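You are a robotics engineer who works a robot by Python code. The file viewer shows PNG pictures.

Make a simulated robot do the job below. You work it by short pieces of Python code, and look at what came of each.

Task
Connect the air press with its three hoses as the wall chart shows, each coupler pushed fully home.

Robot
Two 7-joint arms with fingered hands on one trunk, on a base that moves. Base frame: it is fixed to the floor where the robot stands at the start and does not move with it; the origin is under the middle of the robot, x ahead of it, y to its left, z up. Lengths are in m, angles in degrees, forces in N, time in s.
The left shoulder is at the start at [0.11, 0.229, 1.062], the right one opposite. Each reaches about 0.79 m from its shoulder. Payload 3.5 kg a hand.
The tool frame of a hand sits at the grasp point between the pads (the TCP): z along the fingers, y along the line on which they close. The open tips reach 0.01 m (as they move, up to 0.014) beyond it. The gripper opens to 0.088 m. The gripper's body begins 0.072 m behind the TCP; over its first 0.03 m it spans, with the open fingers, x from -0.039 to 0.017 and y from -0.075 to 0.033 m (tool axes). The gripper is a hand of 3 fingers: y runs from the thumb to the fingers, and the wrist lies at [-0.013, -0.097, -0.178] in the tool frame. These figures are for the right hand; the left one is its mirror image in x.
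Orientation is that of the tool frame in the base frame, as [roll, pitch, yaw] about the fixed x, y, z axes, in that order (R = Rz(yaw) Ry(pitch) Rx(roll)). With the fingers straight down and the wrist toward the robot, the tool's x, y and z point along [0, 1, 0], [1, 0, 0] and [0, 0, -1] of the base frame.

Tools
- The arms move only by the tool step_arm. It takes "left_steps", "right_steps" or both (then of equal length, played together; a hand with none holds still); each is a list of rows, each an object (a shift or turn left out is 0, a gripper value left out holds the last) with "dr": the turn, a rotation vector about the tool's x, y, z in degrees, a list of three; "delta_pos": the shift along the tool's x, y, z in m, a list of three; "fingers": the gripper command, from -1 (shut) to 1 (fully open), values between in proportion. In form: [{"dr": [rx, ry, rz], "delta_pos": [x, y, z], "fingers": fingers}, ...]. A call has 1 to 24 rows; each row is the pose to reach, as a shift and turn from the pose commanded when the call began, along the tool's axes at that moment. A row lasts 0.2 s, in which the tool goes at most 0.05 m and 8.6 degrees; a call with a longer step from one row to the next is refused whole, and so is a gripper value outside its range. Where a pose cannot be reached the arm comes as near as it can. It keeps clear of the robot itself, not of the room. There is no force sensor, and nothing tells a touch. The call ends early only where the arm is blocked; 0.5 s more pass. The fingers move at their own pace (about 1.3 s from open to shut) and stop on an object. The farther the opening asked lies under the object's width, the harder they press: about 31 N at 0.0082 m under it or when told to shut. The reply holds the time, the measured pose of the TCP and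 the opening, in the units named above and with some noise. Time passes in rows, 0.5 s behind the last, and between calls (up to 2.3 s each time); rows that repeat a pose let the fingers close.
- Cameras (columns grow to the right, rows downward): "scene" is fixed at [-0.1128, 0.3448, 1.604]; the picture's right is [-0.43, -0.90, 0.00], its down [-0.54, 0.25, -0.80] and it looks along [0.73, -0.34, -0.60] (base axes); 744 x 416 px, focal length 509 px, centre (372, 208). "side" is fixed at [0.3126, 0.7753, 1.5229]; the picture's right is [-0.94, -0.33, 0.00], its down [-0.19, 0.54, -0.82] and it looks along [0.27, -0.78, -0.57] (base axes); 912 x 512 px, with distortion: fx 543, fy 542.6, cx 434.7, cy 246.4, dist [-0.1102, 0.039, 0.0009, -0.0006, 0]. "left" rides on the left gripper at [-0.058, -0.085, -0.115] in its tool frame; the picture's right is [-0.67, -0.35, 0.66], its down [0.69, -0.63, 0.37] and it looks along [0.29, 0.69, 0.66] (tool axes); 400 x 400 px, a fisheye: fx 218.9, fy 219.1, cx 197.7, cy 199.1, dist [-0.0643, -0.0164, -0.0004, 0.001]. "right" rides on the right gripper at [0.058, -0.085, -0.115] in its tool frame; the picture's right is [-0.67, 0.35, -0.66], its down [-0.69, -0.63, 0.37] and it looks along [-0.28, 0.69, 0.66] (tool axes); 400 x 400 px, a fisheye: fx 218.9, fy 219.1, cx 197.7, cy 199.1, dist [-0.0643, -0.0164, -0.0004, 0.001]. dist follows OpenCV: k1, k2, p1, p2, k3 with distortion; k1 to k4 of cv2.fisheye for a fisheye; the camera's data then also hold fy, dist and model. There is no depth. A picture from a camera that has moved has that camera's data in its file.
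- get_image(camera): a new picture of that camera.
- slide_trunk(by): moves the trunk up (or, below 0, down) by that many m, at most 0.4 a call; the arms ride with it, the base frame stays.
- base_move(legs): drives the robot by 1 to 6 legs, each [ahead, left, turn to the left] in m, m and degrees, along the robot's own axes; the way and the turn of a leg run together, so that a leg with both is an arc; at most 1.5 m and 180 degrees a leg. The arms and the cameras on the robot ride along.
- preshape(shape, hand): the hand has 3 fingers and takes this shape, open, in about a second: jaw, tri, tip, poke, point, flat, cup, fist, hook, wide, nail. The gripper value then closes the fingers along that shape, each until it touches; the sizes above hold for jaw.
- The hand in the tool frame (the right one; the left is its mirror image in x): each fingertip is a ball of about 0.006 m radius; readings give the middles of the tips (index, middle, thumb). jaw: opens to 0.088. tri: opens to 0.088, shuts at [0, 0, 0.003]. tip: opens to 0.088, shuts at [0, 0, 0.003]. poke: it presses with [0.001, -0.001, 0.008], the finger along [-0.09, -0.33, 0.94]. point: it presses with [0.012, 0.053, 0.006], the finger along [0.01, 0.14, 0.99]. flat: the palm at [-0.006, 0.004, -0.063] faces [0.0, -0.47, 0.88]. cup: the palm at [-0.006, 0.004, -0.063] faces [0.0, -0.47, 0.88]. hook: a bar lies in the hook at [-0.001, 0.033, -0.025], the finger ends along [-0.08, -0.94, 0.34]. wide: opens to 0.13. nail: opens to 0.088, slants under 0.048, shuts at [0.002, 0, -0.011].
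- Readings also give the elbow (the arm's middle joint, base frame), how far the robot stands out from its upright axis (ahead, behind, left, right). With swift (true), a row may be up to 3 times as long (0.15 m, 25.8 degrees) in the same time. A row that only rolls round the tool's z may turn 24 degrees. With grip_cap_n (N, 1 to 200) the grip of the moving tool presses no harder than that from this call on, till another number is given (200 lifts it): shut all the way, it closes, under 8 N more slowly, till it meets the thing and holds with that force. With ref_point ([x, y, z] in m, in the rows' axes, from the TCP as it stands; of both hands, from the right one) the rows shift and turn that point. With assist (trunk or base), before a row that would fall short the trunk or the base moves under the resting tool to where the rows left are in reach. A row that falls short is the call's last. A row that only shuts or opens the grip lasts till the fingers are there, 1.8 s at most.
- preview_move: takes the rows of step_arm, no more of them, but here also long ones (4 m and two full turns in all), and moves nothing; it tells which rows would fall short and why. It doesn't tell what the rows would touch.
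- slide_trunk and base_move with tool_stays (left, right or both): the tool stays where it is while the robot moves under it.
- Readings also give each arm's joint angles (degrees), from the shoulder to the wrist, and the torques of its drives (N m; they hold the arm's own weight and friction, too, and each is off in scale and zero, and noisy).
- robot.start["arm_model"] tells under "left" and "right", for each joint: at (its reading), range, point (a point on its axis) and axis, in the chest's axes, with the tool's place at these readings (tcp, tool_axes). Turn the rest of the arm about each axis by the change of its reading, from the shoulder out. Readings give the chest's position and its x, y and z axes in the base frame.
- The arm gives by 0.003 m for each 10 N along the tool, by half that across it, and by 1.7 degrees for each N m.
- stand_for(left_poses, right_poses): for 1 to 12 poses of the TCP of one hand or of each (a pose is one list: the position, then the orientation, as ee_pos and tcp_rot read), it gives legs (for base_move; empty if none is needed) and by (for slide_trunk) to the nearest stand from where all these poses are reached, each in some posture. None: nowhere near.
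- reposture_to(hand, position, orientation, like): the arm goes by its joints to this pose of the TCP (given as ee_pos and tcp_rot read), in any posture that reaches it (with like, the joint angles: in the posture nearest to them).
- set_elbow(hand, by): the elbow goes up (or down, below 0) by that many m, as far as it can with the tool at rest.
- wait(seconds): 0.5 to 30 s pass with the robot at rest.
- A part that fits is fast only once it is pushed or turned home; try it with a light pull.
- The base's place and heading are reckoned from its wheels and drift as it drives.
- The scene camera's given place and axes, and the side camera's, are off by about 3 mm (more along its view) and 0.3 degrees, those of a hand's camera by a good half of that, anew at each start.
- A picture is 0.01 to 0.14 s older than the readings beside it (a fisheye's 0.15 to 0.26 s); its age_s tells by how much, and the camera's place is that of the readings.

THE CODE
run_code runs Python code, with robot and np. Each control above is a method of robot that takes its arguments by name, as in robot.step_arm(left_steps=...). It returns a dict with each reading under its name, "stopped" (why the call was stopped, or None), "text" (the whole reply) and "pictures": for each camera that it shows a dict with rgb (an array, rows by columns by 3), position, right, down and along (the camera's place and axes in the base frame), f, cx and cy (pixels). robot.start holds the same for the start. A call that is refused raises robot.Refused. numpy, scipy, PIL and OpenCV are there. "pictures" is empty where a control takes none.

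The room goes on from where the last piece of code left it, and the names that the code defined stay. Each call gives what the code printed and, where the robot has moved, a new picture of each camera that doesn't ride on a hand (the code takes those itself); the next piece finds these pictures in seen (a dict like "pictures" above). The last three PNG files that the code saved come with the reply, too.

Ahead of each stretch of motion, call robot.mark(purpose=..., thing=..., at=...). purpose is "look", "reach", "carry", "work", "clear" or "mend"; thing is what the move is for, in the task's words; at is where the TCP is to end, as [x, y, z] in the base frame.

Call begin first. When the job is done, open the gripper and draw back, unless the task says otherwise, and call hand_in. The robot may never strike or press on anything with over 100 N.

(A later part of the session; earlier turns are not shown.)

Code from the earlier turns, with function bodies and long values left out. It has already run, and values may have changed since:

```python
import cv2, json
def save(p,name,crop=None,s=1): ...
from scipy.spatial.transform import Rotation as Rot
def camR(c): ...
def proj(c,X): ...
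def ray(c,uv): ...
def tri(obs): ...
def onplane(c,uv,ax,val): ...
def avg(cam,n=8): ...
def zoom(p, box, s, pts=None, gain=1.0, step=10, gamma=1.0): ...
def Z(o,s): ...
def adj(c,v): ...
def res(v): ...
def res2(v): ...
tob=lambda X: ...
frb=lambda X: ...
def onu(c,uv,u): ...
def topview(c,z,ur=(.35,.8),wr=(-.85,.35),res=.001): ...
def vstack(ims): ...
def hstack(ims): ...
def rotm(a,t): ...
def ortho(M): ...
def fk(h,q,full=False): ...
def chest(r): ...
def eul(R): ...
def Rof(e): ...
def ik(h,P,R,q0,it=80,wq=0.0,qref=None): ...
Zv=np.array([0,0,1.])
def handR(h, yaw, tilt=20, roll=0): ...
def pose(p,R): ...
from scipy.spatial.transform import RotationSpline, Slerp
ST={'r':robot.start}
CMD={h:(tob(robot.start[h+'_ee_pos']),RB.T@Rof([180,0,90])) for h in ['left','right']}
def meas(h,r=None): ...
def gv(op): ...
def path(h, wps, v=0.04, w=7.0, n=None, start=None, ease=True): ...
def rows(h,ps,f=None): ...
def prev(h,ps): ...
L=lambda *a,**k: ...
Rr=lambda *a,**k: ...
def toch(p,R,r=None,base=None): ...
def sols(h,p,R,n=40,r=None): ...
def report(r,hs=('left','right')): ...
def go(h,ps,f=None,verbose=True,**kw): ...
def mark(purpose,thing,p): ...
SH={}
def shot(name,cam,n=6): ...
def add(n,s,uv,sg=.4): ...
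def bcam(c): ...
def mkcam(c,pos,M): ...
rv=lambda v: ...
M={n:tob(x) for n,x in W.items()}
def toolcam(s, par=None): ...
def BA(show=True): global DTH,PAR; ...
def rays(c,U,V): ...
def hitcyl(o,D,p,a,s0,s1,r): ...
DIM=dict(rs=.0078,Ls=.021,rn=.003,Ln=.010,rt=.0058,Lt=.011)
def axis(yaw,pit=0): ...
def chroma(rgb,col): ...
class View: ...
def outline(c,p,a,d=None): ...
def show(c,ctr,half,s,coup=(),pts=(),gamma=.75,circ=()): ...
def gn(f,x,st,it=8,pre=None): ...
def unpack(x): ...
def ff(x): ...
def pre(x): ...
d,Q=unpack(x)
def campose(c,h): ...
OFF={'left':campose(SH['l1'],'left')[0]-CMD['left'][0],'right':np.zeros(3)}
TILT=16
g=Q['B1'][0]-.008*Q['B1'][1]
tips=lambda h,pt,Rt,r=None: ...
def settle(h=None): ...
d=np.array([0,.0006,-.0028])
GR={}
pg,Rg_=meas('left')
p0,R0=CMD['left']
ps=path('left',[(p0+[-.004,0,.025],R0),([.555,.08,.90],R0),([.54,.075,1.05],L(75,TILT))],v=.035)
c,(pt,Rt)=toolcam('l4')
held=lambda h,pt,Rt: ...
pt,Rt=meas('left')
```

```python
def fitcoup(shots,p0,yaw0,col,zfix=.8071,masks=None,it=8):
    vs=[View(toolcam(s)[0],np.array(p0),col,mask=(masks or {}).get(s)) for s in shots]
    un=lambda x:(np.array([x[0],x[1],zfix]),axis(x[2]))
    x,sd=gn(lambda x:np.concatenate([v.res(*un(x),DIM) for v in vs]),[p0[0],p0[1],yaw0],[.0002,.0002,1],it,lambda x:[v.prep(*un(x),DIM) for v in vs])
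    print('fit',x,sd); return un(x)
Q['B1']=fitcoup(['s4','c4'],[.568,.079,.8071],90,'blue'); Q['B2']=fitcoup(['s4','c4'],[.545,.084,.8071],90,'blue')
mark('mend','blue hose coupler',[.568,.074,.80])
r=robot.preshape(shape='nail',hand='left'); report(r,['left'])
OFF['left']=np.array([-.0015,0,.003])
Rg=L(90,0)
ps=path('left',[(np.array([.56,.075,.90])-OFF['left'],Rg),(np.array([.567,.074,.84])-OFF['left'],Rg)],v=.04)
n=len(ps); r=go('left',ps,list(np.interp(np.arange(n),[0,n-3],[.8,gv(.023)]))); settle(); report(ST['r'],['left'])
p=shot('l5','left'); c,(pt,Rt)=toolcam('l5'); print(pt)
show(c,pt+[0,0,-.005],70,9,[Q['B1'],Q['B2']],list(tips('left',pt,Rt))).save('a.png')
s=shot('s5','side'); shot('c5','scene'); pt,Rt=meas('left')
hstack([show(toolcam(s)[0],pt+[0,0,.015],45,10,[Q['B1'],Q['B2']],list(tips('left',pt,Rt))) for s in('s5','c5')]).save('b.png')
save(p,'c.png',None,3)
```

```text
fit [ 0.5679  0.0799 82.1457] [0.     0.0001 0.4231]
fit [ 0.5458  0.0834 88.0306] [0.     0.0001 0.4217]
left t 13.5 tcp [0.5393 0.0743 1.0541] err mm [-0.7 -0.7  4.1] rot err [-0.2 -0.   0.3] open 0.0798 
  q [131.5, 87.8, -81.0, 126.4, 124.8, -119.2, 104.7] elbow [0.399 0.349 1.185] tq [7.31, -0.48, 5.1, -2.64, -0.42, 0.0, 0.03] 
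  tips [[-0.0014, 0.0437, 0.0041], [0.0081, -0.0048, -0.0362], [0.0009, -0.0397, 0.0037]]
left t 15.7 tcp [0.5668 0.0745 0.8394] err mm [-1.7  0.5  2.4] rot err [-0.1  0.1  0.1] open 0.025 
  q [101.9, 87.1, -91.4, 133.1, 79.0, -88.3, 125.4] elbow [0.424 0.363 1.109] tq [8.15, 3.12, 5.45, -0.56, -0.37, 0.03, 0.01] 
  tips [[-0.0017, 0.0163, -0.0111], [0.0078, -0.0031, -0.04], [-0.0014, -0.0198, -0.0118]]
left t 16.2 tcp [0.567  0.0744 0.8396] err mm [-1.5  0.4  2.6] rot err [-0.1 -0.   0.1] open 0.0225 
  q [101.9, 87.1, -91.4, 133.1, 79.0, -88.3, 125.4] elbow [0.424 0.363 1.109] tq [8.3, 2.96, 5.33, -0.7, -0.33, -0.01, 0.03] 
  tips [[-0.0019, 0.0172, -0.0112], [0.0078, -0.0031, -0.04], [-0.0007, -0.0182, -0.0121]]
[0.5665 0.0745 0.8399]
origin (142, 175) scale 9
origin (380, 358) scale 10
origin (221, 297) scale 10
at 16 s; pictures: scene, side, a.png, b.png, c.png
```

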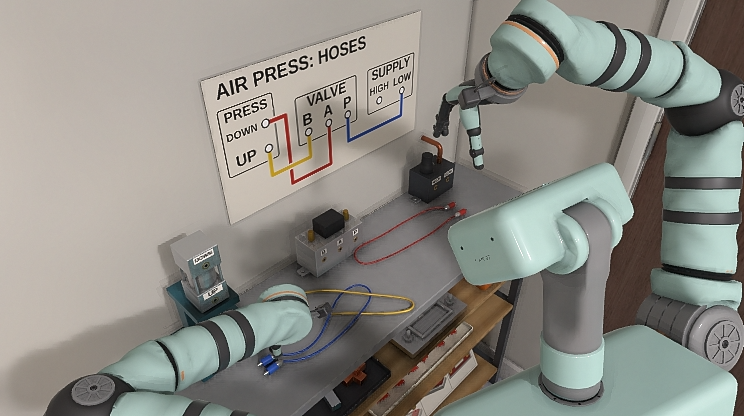

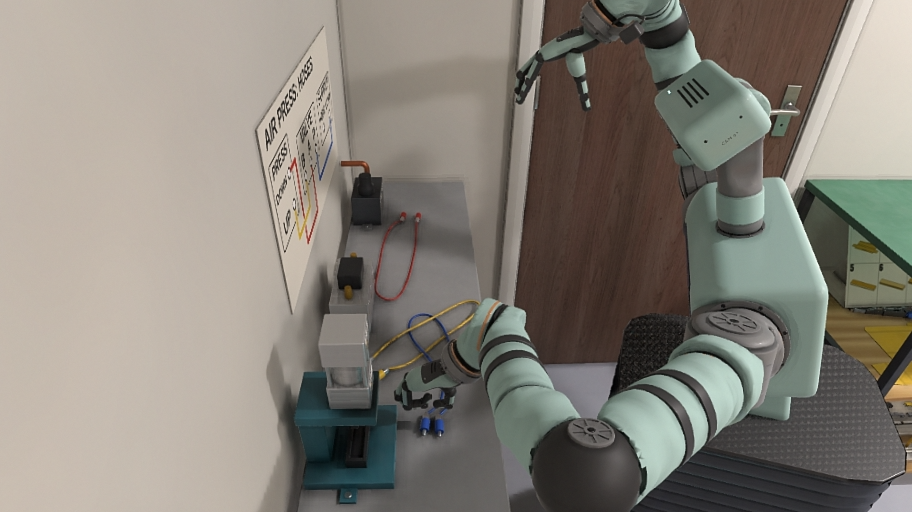

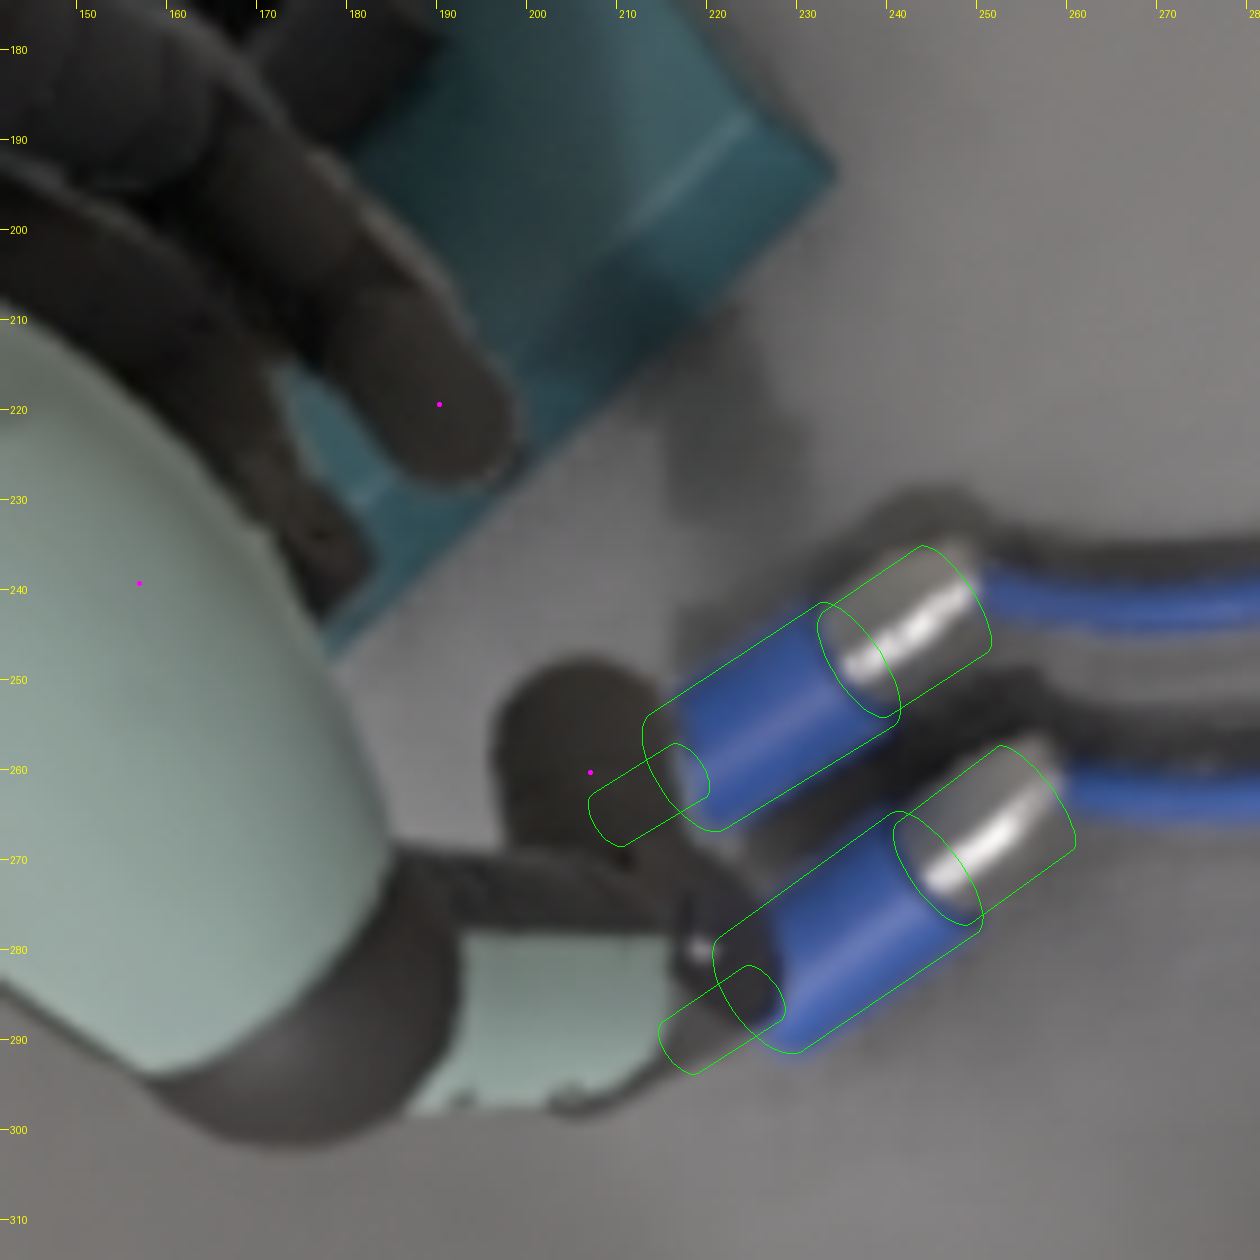

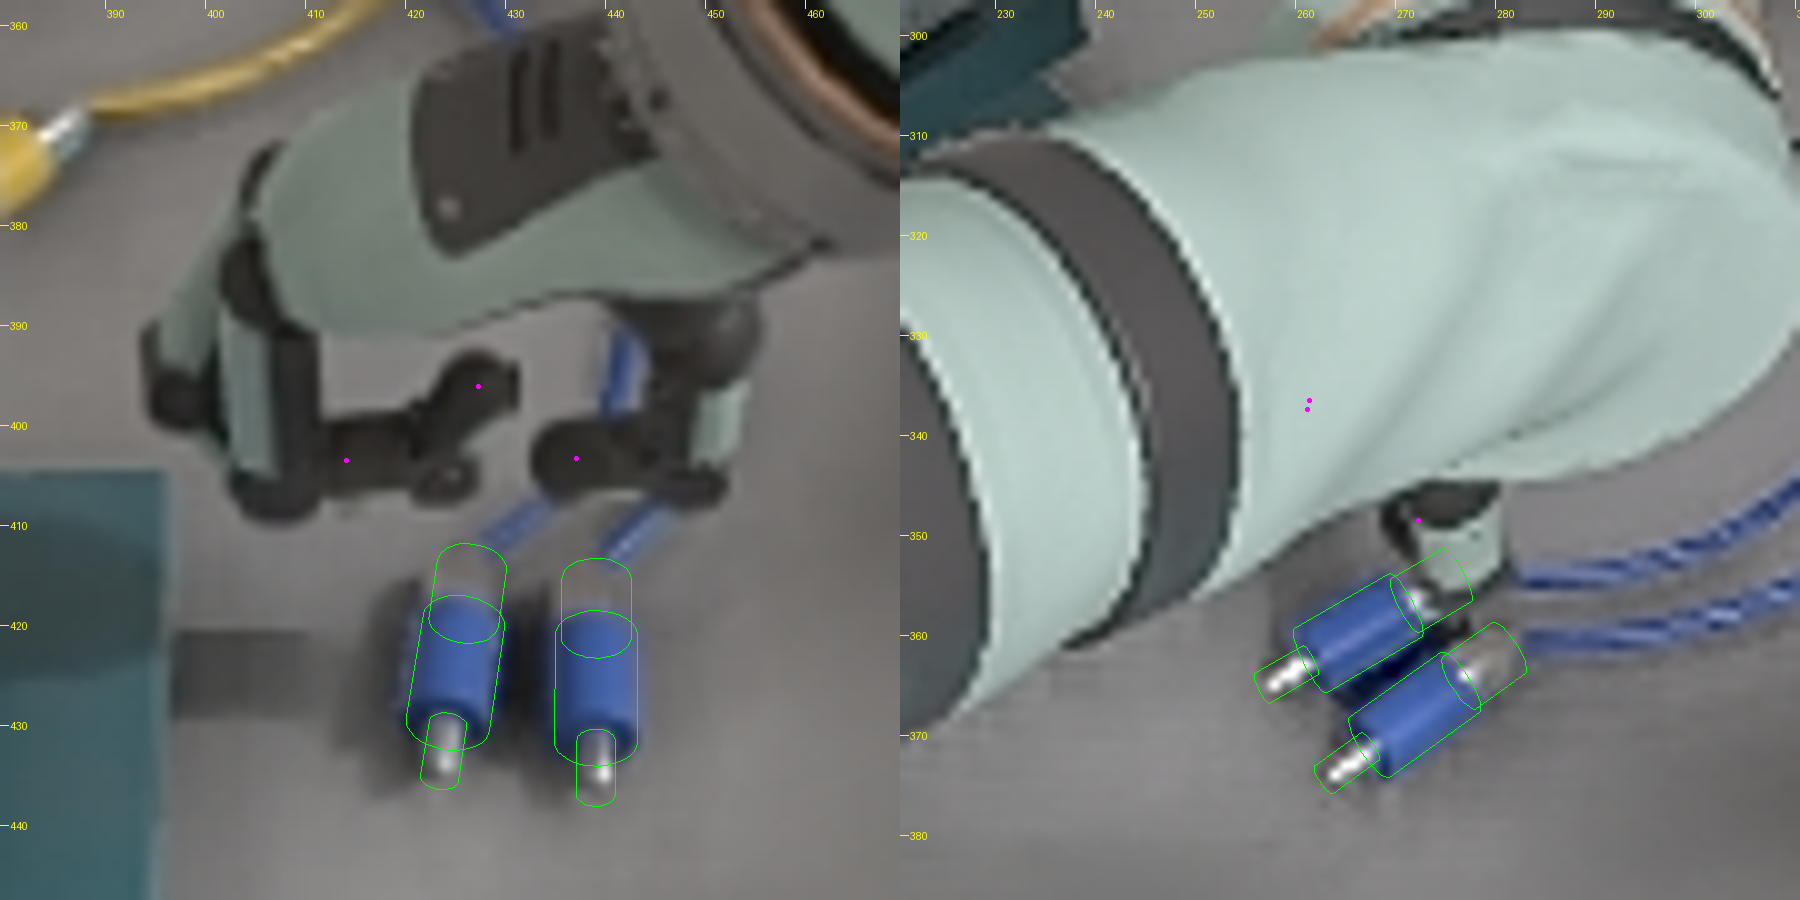

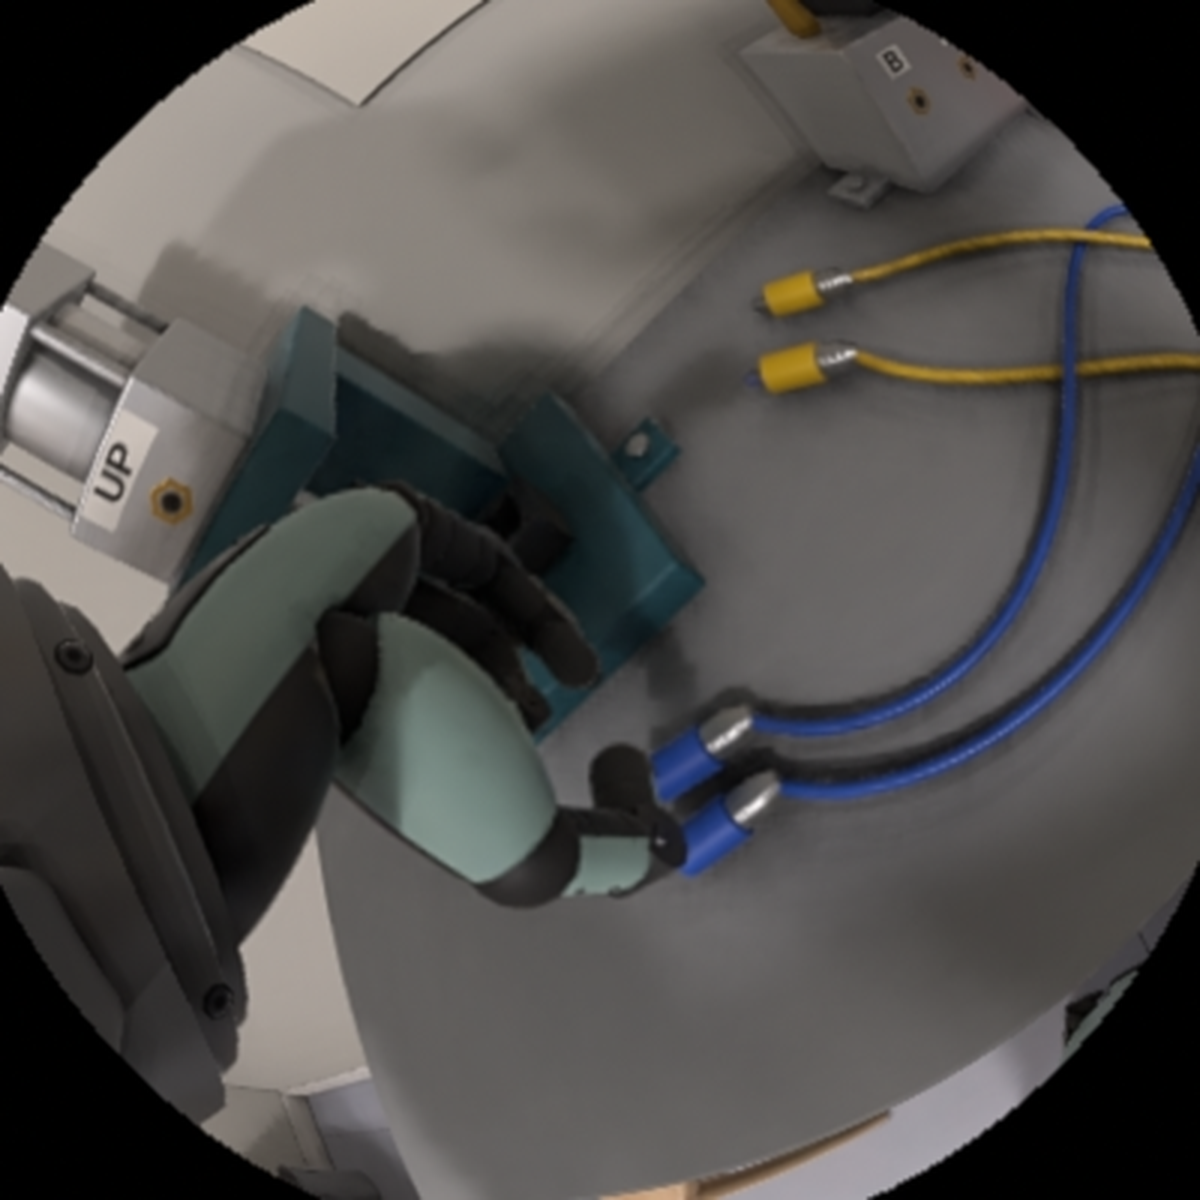

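```python
OFF['left']=meas('left')[0]-CMD['left'][0]
r=robot.preshape(shape='jaw',hand='left'); ST['r']=r
TILT=7; pc,a=Q['B1']; Rg=L(83,TILT); g=pc-.0063*a; g[2]=.8105; o=OFF['left']; y=Rg[:,1]
p0,R0=CMD['left']
pts=[g+.004*y+[0,0,z] for z in(.028,.026,.024,.022,.020,.013,.006)]+[g+.0025*y+[0,0,.0005],g+.0003*y,g+.0003*y]
sl=Slerp([0,4],Rot.from_matrix([R0,Rg]))
ps=[(q-o,sl(min(i+1,4)).as_matrix()) for i,q in enumerate(pts)]
r=go('left',ps,gv(.020))
p0,R0=CMD['left']
r=go('left',[(p0,R0)],-1,grip_cap_n=8)
def look(n,cps=(),h='left',ctr=None,held_=False,half=45):
    p=shot('l'+n if h=='left' else 'r'+n,h); c,(pt,Rt)=toolcam('l'+n if h=='left' else 'r'+n); print('cam tcp',pt)
    cc=list(cps)+([held(h,pt,Rt)] if held_ else [])
    show(c,pt if ctr is None else ctr,half,int(630/half),cc,list(tips(h,pt,Rt))).save('a.png')
    shot('s'+n,'side'); shot('c'+n,'scene'); pt,Rt=meas(h); cc=list(cps)+([held(h,pt,Rt)] if held_ else [])
    hstack([show(toolcam(s+n)[0],pt,25,16,cc,list(tips(h,pt,Rt))) for s in 'sc']).save('b.png')
look('6',[Q['B1'],Q['B2']])
```

```text
left t 19.5 tcp [0.5659 0.0732 0.8112] err mm [-2.9 -0.1  3.3] rot err [-0.1  0.2  0. ] open 0.02 
  q [100.0, 82.4, -94.8, 131.2, 74.2, -88.8, 120.4] elbow [0.44  0.341 1.098] tq [7.66, 3.21, 4.51, 0.0, -0.01, 0.07, -0.02] 
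  tips [[-0.0053, 0.0157, 0.003], [0.009, 0.0156, 0.0034], [0.0004, -0.0168, 0.0015]]
left t 20.7 tcp [0.5657 0.0735 0.8111] err mm [-3.   0.3  3.2] rot err [-0.1  0.2  0.1] open 0.0097 
  q [100.0, 82.5, -94.8, 131.2, 74.3, -88.9, 120.5] elbow [0.44  0.341 1.098] tq [7.34, 2.22, 4.38, -0.06, -0.13, 0.15, -0.04] 
  tips [[-0.004, 0.0092, 0.0023], [0.0086, 0.0092, 0.0038], [0.0007, -0.0124, 0.0018]]
cam tcp [0.5663 0.0732 0.8103]
origin (163, 198) scale 14
origin (401, 395) scale 16
origin (245, 332) scale 16
at 21 s; pictures: scene, side, a.png, b.png
```

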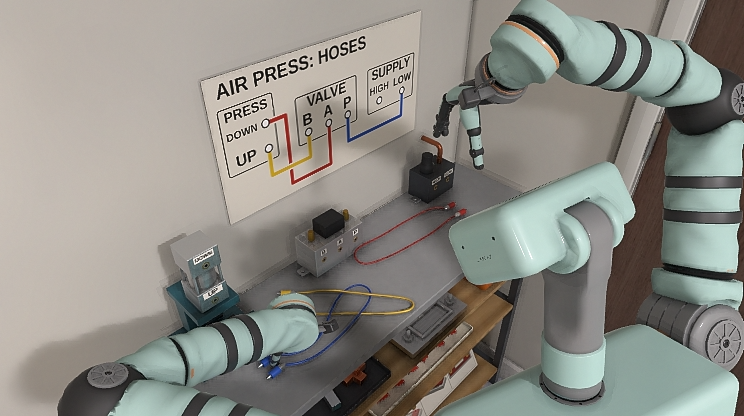

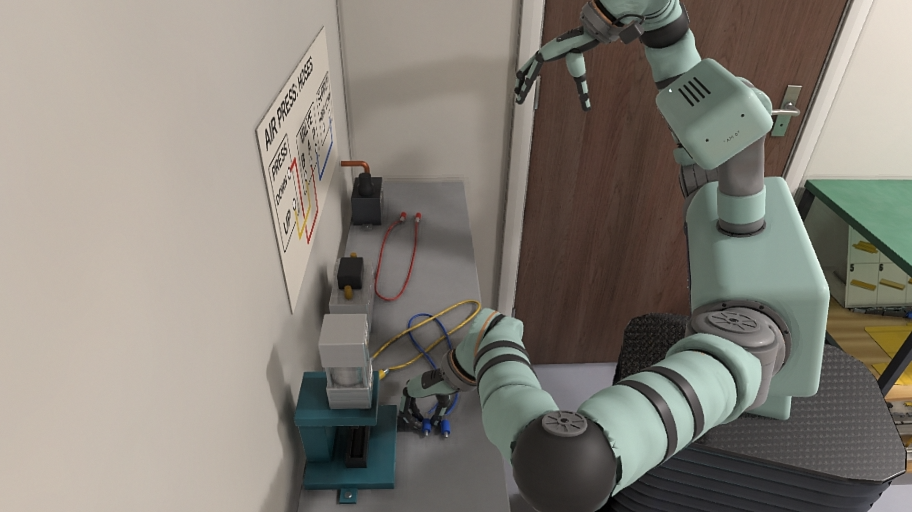

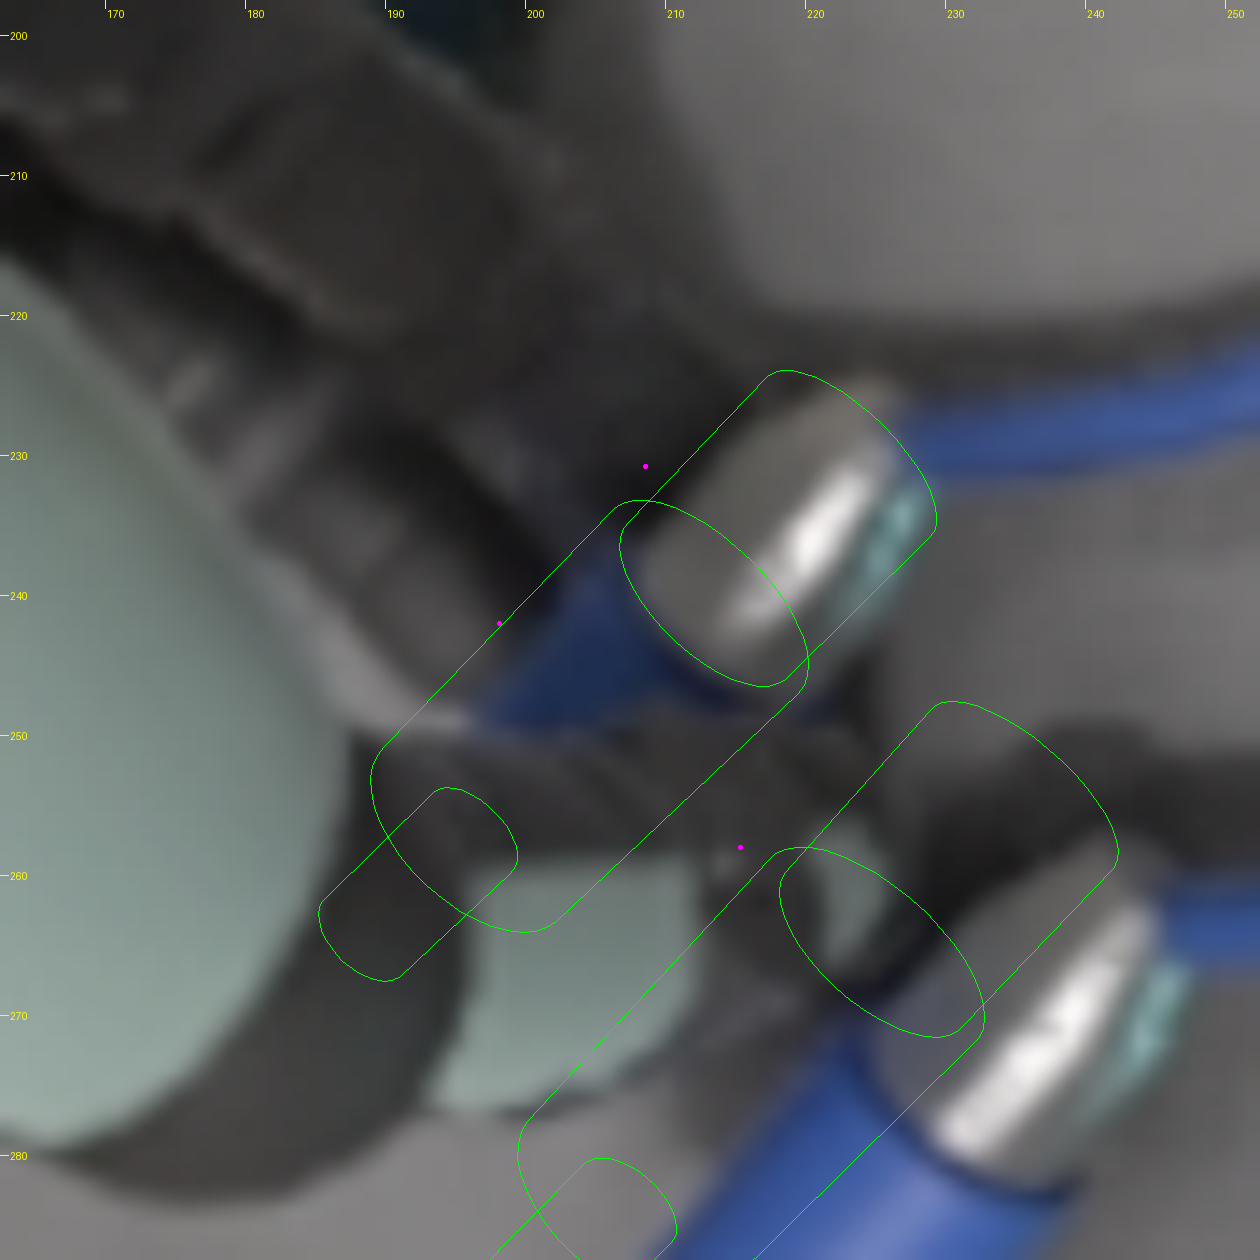

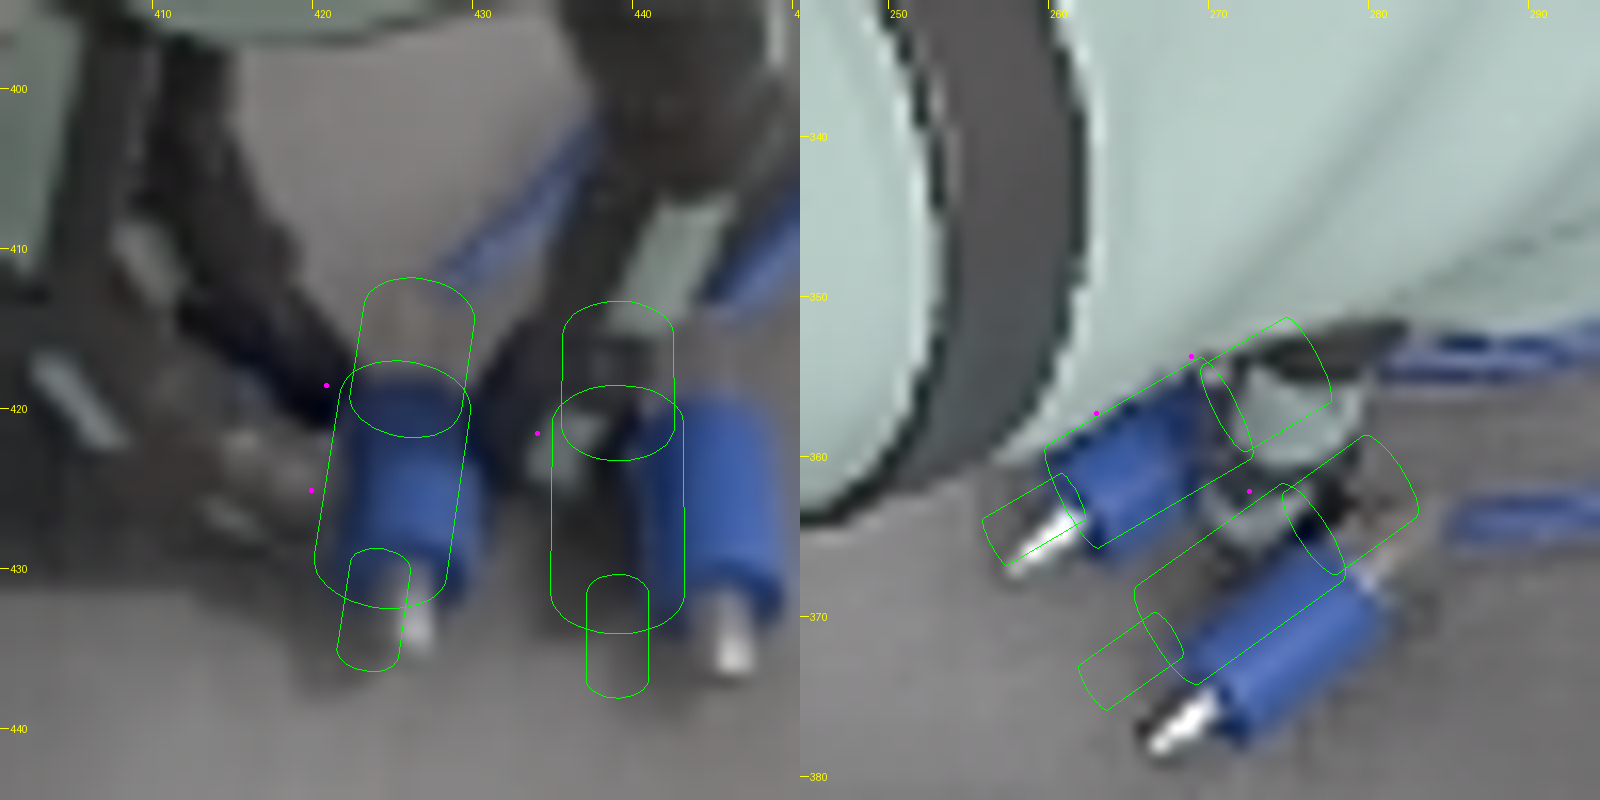

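```python
pg,Rg_=meas('left'); ac=axis(89); pc=np.array([.5655,.0802,.8071]); GR['left']=(Rg_.T@(pc-pg),Rg_.T@ac); print(GR)
mark('carry','blue hose coupler to valve port P',[.653,-.252,.843])
p0,R0=CMD['left']
r=go('left',[(p0+[0,0,z],R0) for z in(.004,.011,.02,.03,.036)])
settle(); report(ST['r'],['left'])
look('7',held_=True)
```

```text
{'left': (array([ 0.0061, -0.001 ,  0.0048]), array([ 0.9875, -0.1024,  0.1199]))}
left t 22.2 tcp [0.5669 0.0738 0.8465] err mm [-1.9  0.6  2.6] rot err [-0.2  0.3  0.1] open 0.0096 
  q [104.2, 85.1, -92.5, 132.3, 81.4, -91.1, 117.6] elbow [0.432 0.352 1.114] tq [8.03, 2.76, 5.18, -0.57, -0.44, 0.02, -0.01] 
  tips [[-0.004, 0.0092, 0.0023], [0.0099, 0.0091, 0.0033], [0.0007, -0.0124, 0.0018]]
left t 22.7 tcp [0.5669 0.0741 0.8463] err mm [-1.9  0.9  2.4] rot err [-0.1  0.3  0.1] open 0.0096 
  q [104.2, 85.1, -92.5, 132.3, 81.4, -91.1, 117.7] elbow [0.432 0.352 1.114] tq [8.22, 2.33, 5.63, -0.6, -0.38, 0.0, 0.02] 
  tips [[-0.004, 0.0092, 0.0023], [0.0099, 0.0091, 0.0033], [0.0007, -0.0124, 0.0018]]
cam tcp [0.5661 0.074  0.8468]
origin (163, 198) scale 14
origin (400, 381) scale 16
origin (242, 320) scale 16
at 23 s; pictures: scene, side, a.png, b.png
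```

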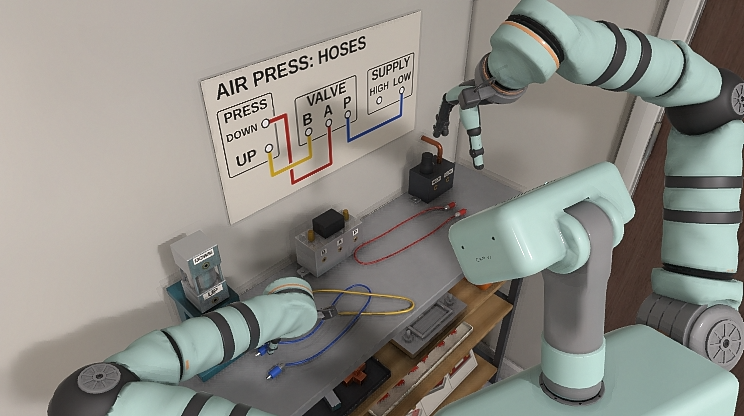

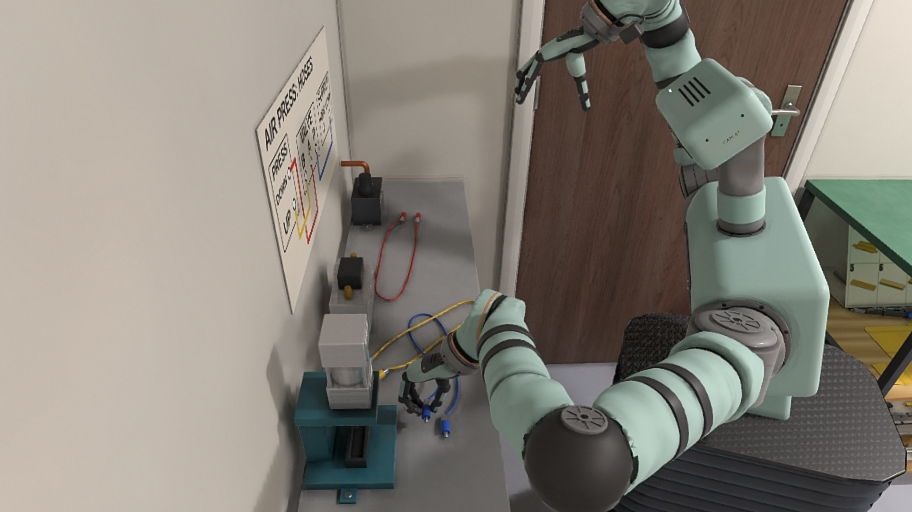

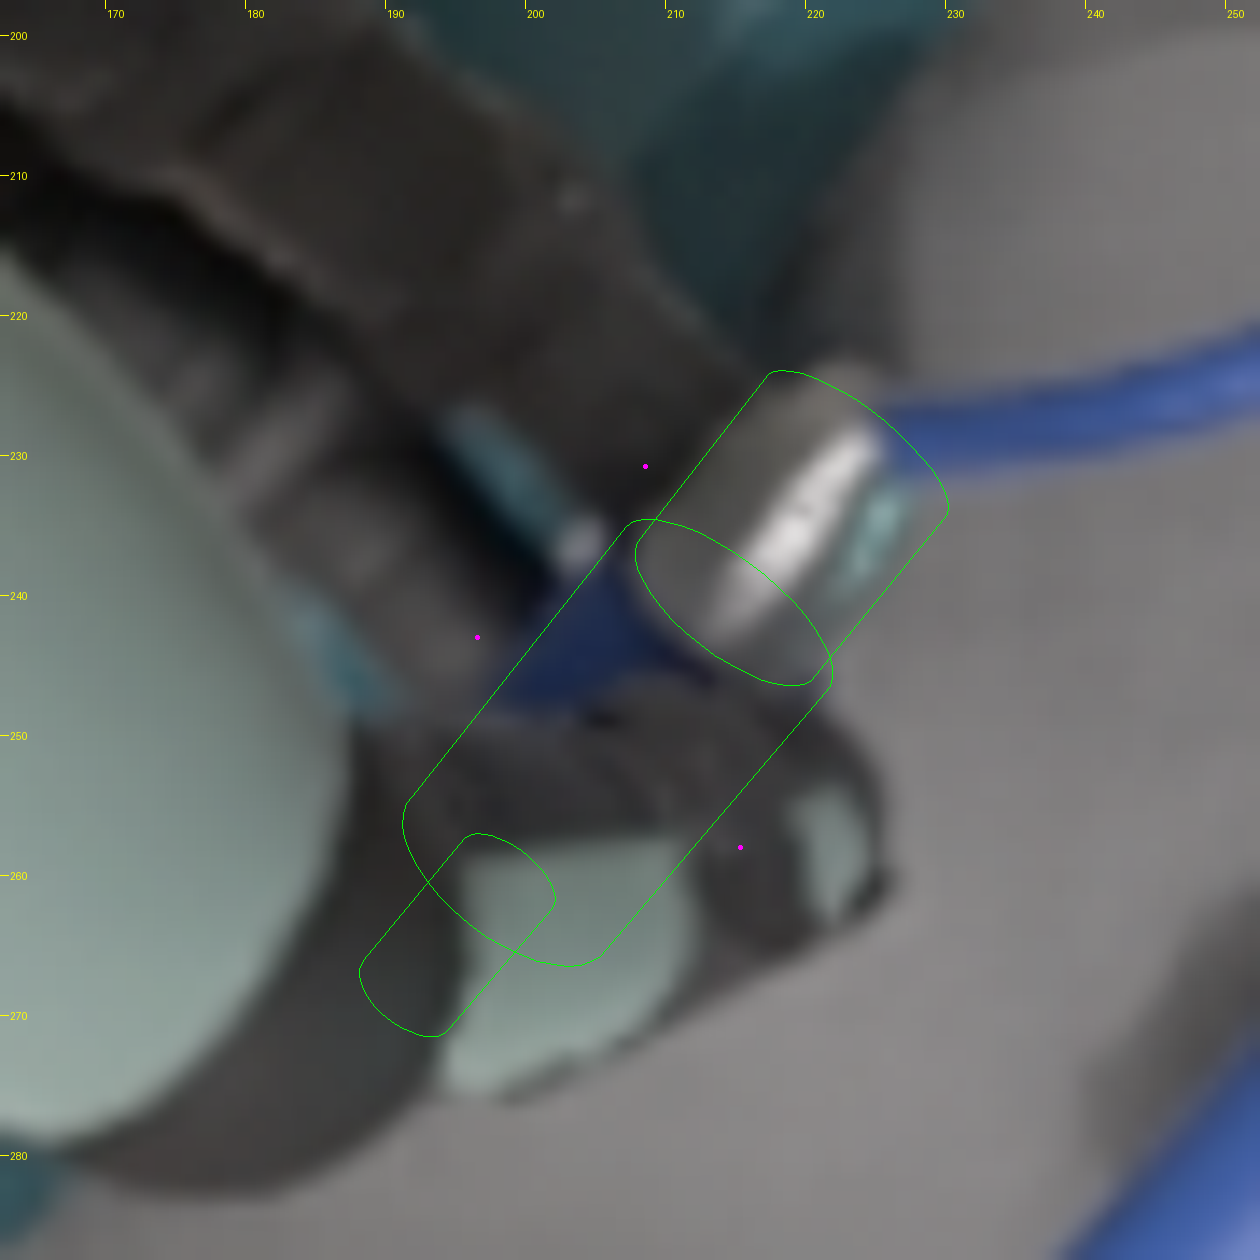

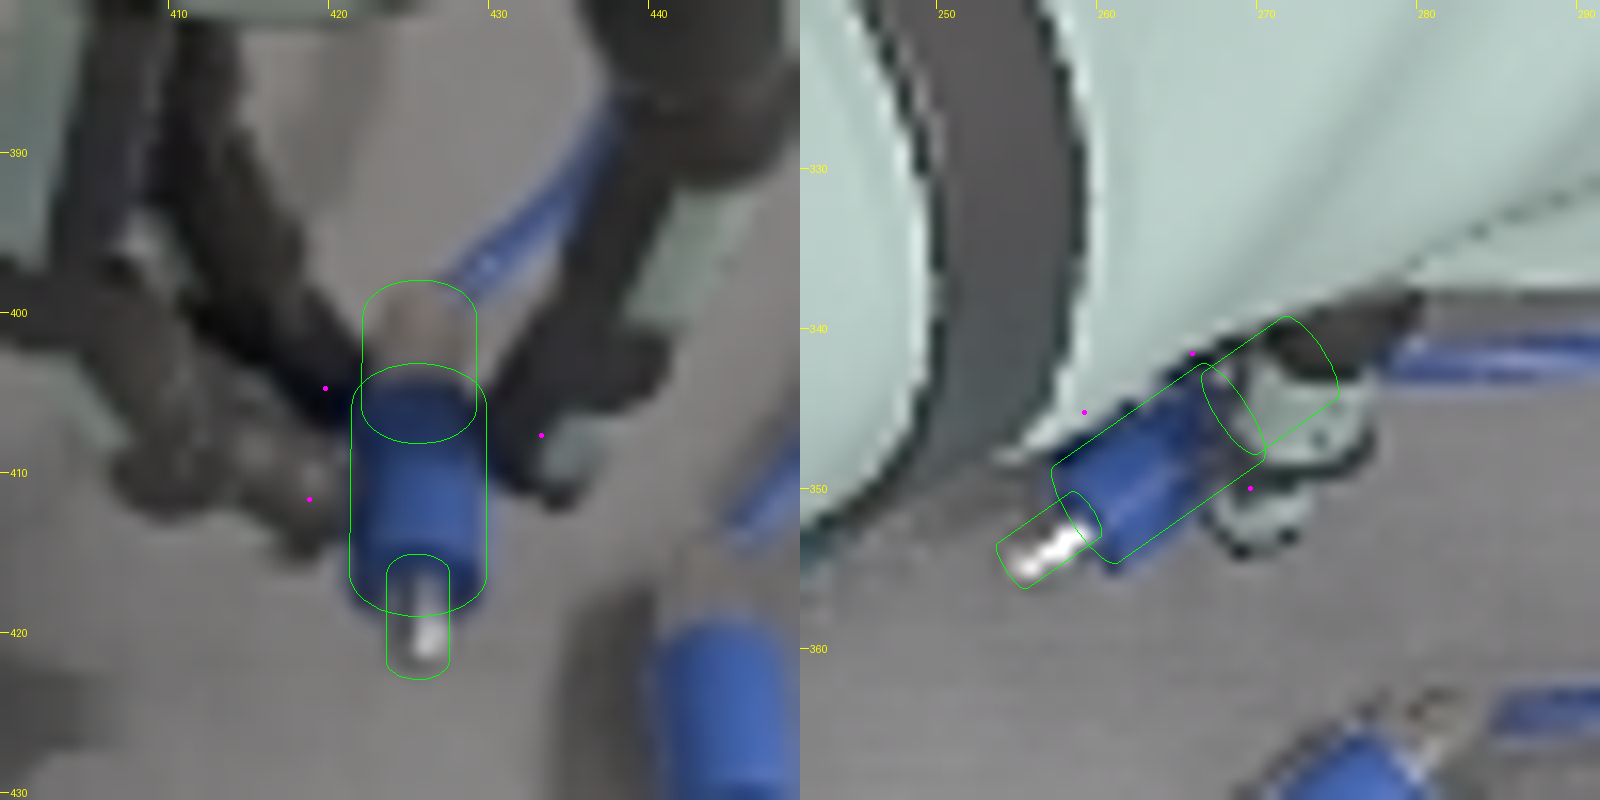

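```python
# in-hand pose from the two fixed cameras
def fithold(h,shots,col,masks=None,prior=(.002,4),it=8,r=None):
    pt,Rt=meas(h,r); c0,a0=GR[h]; e1=np.cross(a0,[0,0,1.]); e1/=np.linalg.norm(e1); e2=np.cross(a0,e1)
    def un(x): a=a0+np.radians(x[3])*e1+np.radians(x[4])*e2; return c0+x[:3],a/np.linalg.norm(a)
    vs=[]
    for s in shots:
        c,t=toolcam(s); t=t if SH[s]['cam']==h else meas(h,SH[s]['r'])
        vs.append((View(c,t[0]+t[1]@c0,col,mask=(masks or {}).get(s)),t))
    Wd=lambda x,t:(t[0]+t[1]@un(x)[0],t[1]@un(x)[1])
    x,sd=gn(lambda x:np.concatenate([v.res(*Wd(x,t),DIM) for v,t in vs]+[x[:3]/prior[0]*.2,x[3:]/prior[1]*.2]),np.zeros(5),[.0002]*3+[1,1],it,lambda x:[v.prep(*Wd(x,t),DIM) for v,t in vs])
    print('hold',x,sd); return un(x)
def polymask(s,org,sc,poly):
    m=np.zeros(SH[s]['rgb'].shape[:2],np.uint8); cv2.fillPoly(m,[np.array([[org[0]+x/sc-.5,org[1]+y/sc-.5] for x,y in poly]).round().astype(np.int32)],1); return m
mk={'c7':polymask('c7',(242,320),16,[(150,520),(290,450),(370,440),(390,560),(330,640),(180,640)]),
    's7':polymask('s7',(400,381),16,[(370,340),(470,340),(470,480),(540,520),(540,700),(300,700),(330,570),(365,540)]),
    'l7':polymask('l7',(163,198),14,[(560,600),(600,520),(760,600),(700,690),(600,670)])}
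print(GR['left']); g2=fithold('left',['s7','c7','l7'],'blue',mk); print(g2)
def aim(h,nose,roll=0,yaw=0,pit=0,gr=None):
    # tool pose that puts the nose's tip at `nose`, along the given axis; roll about that axis
    c0,a0=gr or GR[h]; a=axis(yaw,pit); z=np.array([0,0,1.]); z=z-(z@a0)*a0; z/=np.linalg.norm(z)
    dn=-Zv+(Zv@a)*a; dn/=np.linalg.norm(dn); dn=rotm(a,np.radians(roll))@dn
    R=np.stack([a,dn,np.cross(a,dn)],1)@np.stack([a0,z,np.cross(a0,z)],1).T
    return np.array(nose)-R@(c0+a0*(DIM['Ls']/2+DIM['Ln'])),R
for roll in (0,-10,-20):
    p,R=aim('left',M['P']+[.01,0,0],roll)
    q,e=ik('left',*toch(p,R),[86,37,-60,60,80,-45,-10]); print(roll,p,q.round(),e,tob(chest(ST['r'])[0]+chest(ST['r'])[1]@fk('left',q,True)[2][3]))
p0,R0=CMD['left']
prev('left',[(np.array([.545,.08,1.05]),L(75,7)),(np.array([.55,-.08,1.0]),L(40,7)),aim('left',M['P']+[-.05,0,.025],-10),aim('left',M['P']+[.015,0,0],-10)]);
```

```text
(array([ 0.0061, -0.001 ,  0.0048]), array([ 0.9875, -0.1024,  0.1199]))
hold [ 0.0007  0.0002  0.0008  4.5067 -2.3337] [0.0001 0.0001 0.0001 0.4301 0.7779]
(array([ 0.0067, -0.0008,  0.0055]), array([ 0.9707, -0.1795,  0.1597]))
0 [ 0.6538 -0.2522  0.8435] [ 97.  24. -58.  41. 115. -73. -26.] 9.327703709620241e-07 [0.4739 0.0656 1.0122]
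-10 [ 0.6538 -0.2515  0.8435] [ 91.  29. -55.  52. 114. -64. -30.] 4.917426295476438e-06 [0.4826 0.1027 0.9899]
-20 [ 0.6538 -0.2508  0.8434] [ 85.  32. -51.  58. 116. -55. -37.] 3.9495282128702886e-06 [0.4829 0.1294 0.9655]
every row is in reach
left fingertips at the last pose, as now bent (base frame): [[0.701, -0.013, 0.844], [0.716, -0.009, 0.846], [0.701, 0.008, 0.842]]
at 23 s; pictures: scene, side
```

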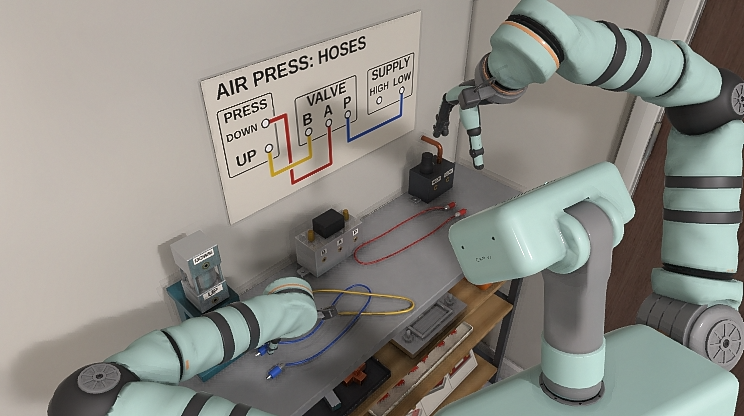

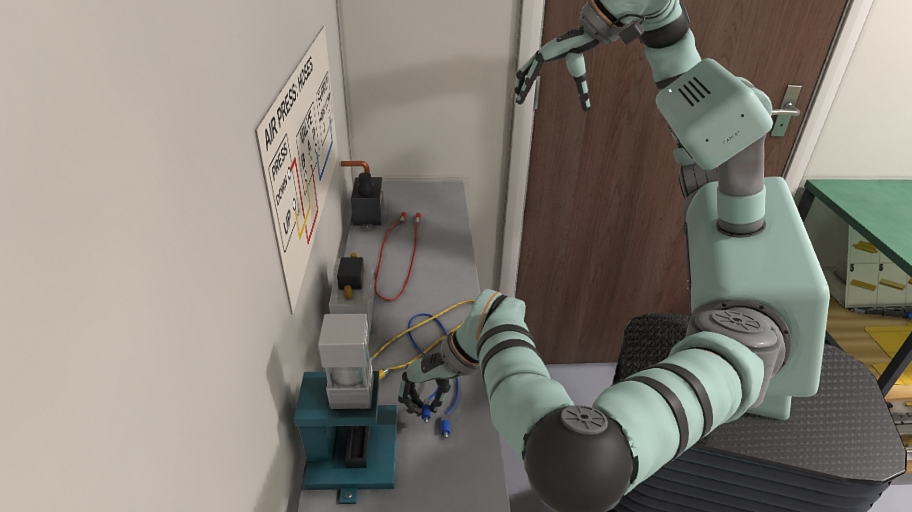

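```python
a_=(GR['left'][1]*2+g2[1]); GR['left']=((GR['left'][0]+g2[0])/2,a_/np.linalg.norm(a_))
o=np.array([-.0015,0,.003]); p0,R0=CMD['left']
pv,Rv=aim('left',M['P']+[-.038,0,.022],-8)
ps=path('left',[(np.array([.555,.085,.95]),R0),(np.array([.548,.085,1.05]),L(75,7)),(np.array([.545,-.02,1.04]),L(50,7)),(np.array([.555,-.17,.95]),L(15,7,-4)),(pv-o,Rv)],v=.036,w=6.5)
print(len(ps)); r=go('left',ps); settle(); report(ST['r'],['left'])
look('8',held_=True)
c=toolcam('l8')[0]; save(SH['l8'],'c.png',None,3)
```

```text
21
left t 28.1 tcp [ 0.605  -0.2509  0.8655] err mm [-1.9  0.4  2.8] rot err [-0.3  0.2  0. ] open 0.0095 
  q [94.3, 37.5, -63.0, 71.4, 111.1, -60.1, -14.5] elbow [0.495 0.137 1.015] tq [14.93, 3.6, 6.41, 0.59, 0.13, 0.45, 0.01] 
  tips [[-0.004, 0.0092, 0.0023], [0.0093, 0.009, 0.0022], [-0.0003, -0.0103, 0.0019]]
left t 28.6 tcp [ 0.6051 -0.2511  0.8657] err mm [-1.8  0.2  3. ] rot err [-0.3  0.2  0. ] open 0.009 
  q [94.4, 37.4, -63.0, 71.3, 111.2, -60.1, -14.5] elbow [0.495 0.137 1.015] tq [14.58, 3.81, 6.07, 0.4, 0.05, 0.48, 0.02] 
  tips [[-0.004, 0.0092, 0.0023], [0.0081, 0.0081, 0.0036], [-0.0003, -0.0103, 0.0019]]
cam tcp [ 0.6033 -0.2508  0.8651]
origin (163, 198) scale 14
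origin (379, 244) scale 16
origin (350, 218) scale 16
at 29 s; pictures: scene, side, a.png, b.png, c.png
```

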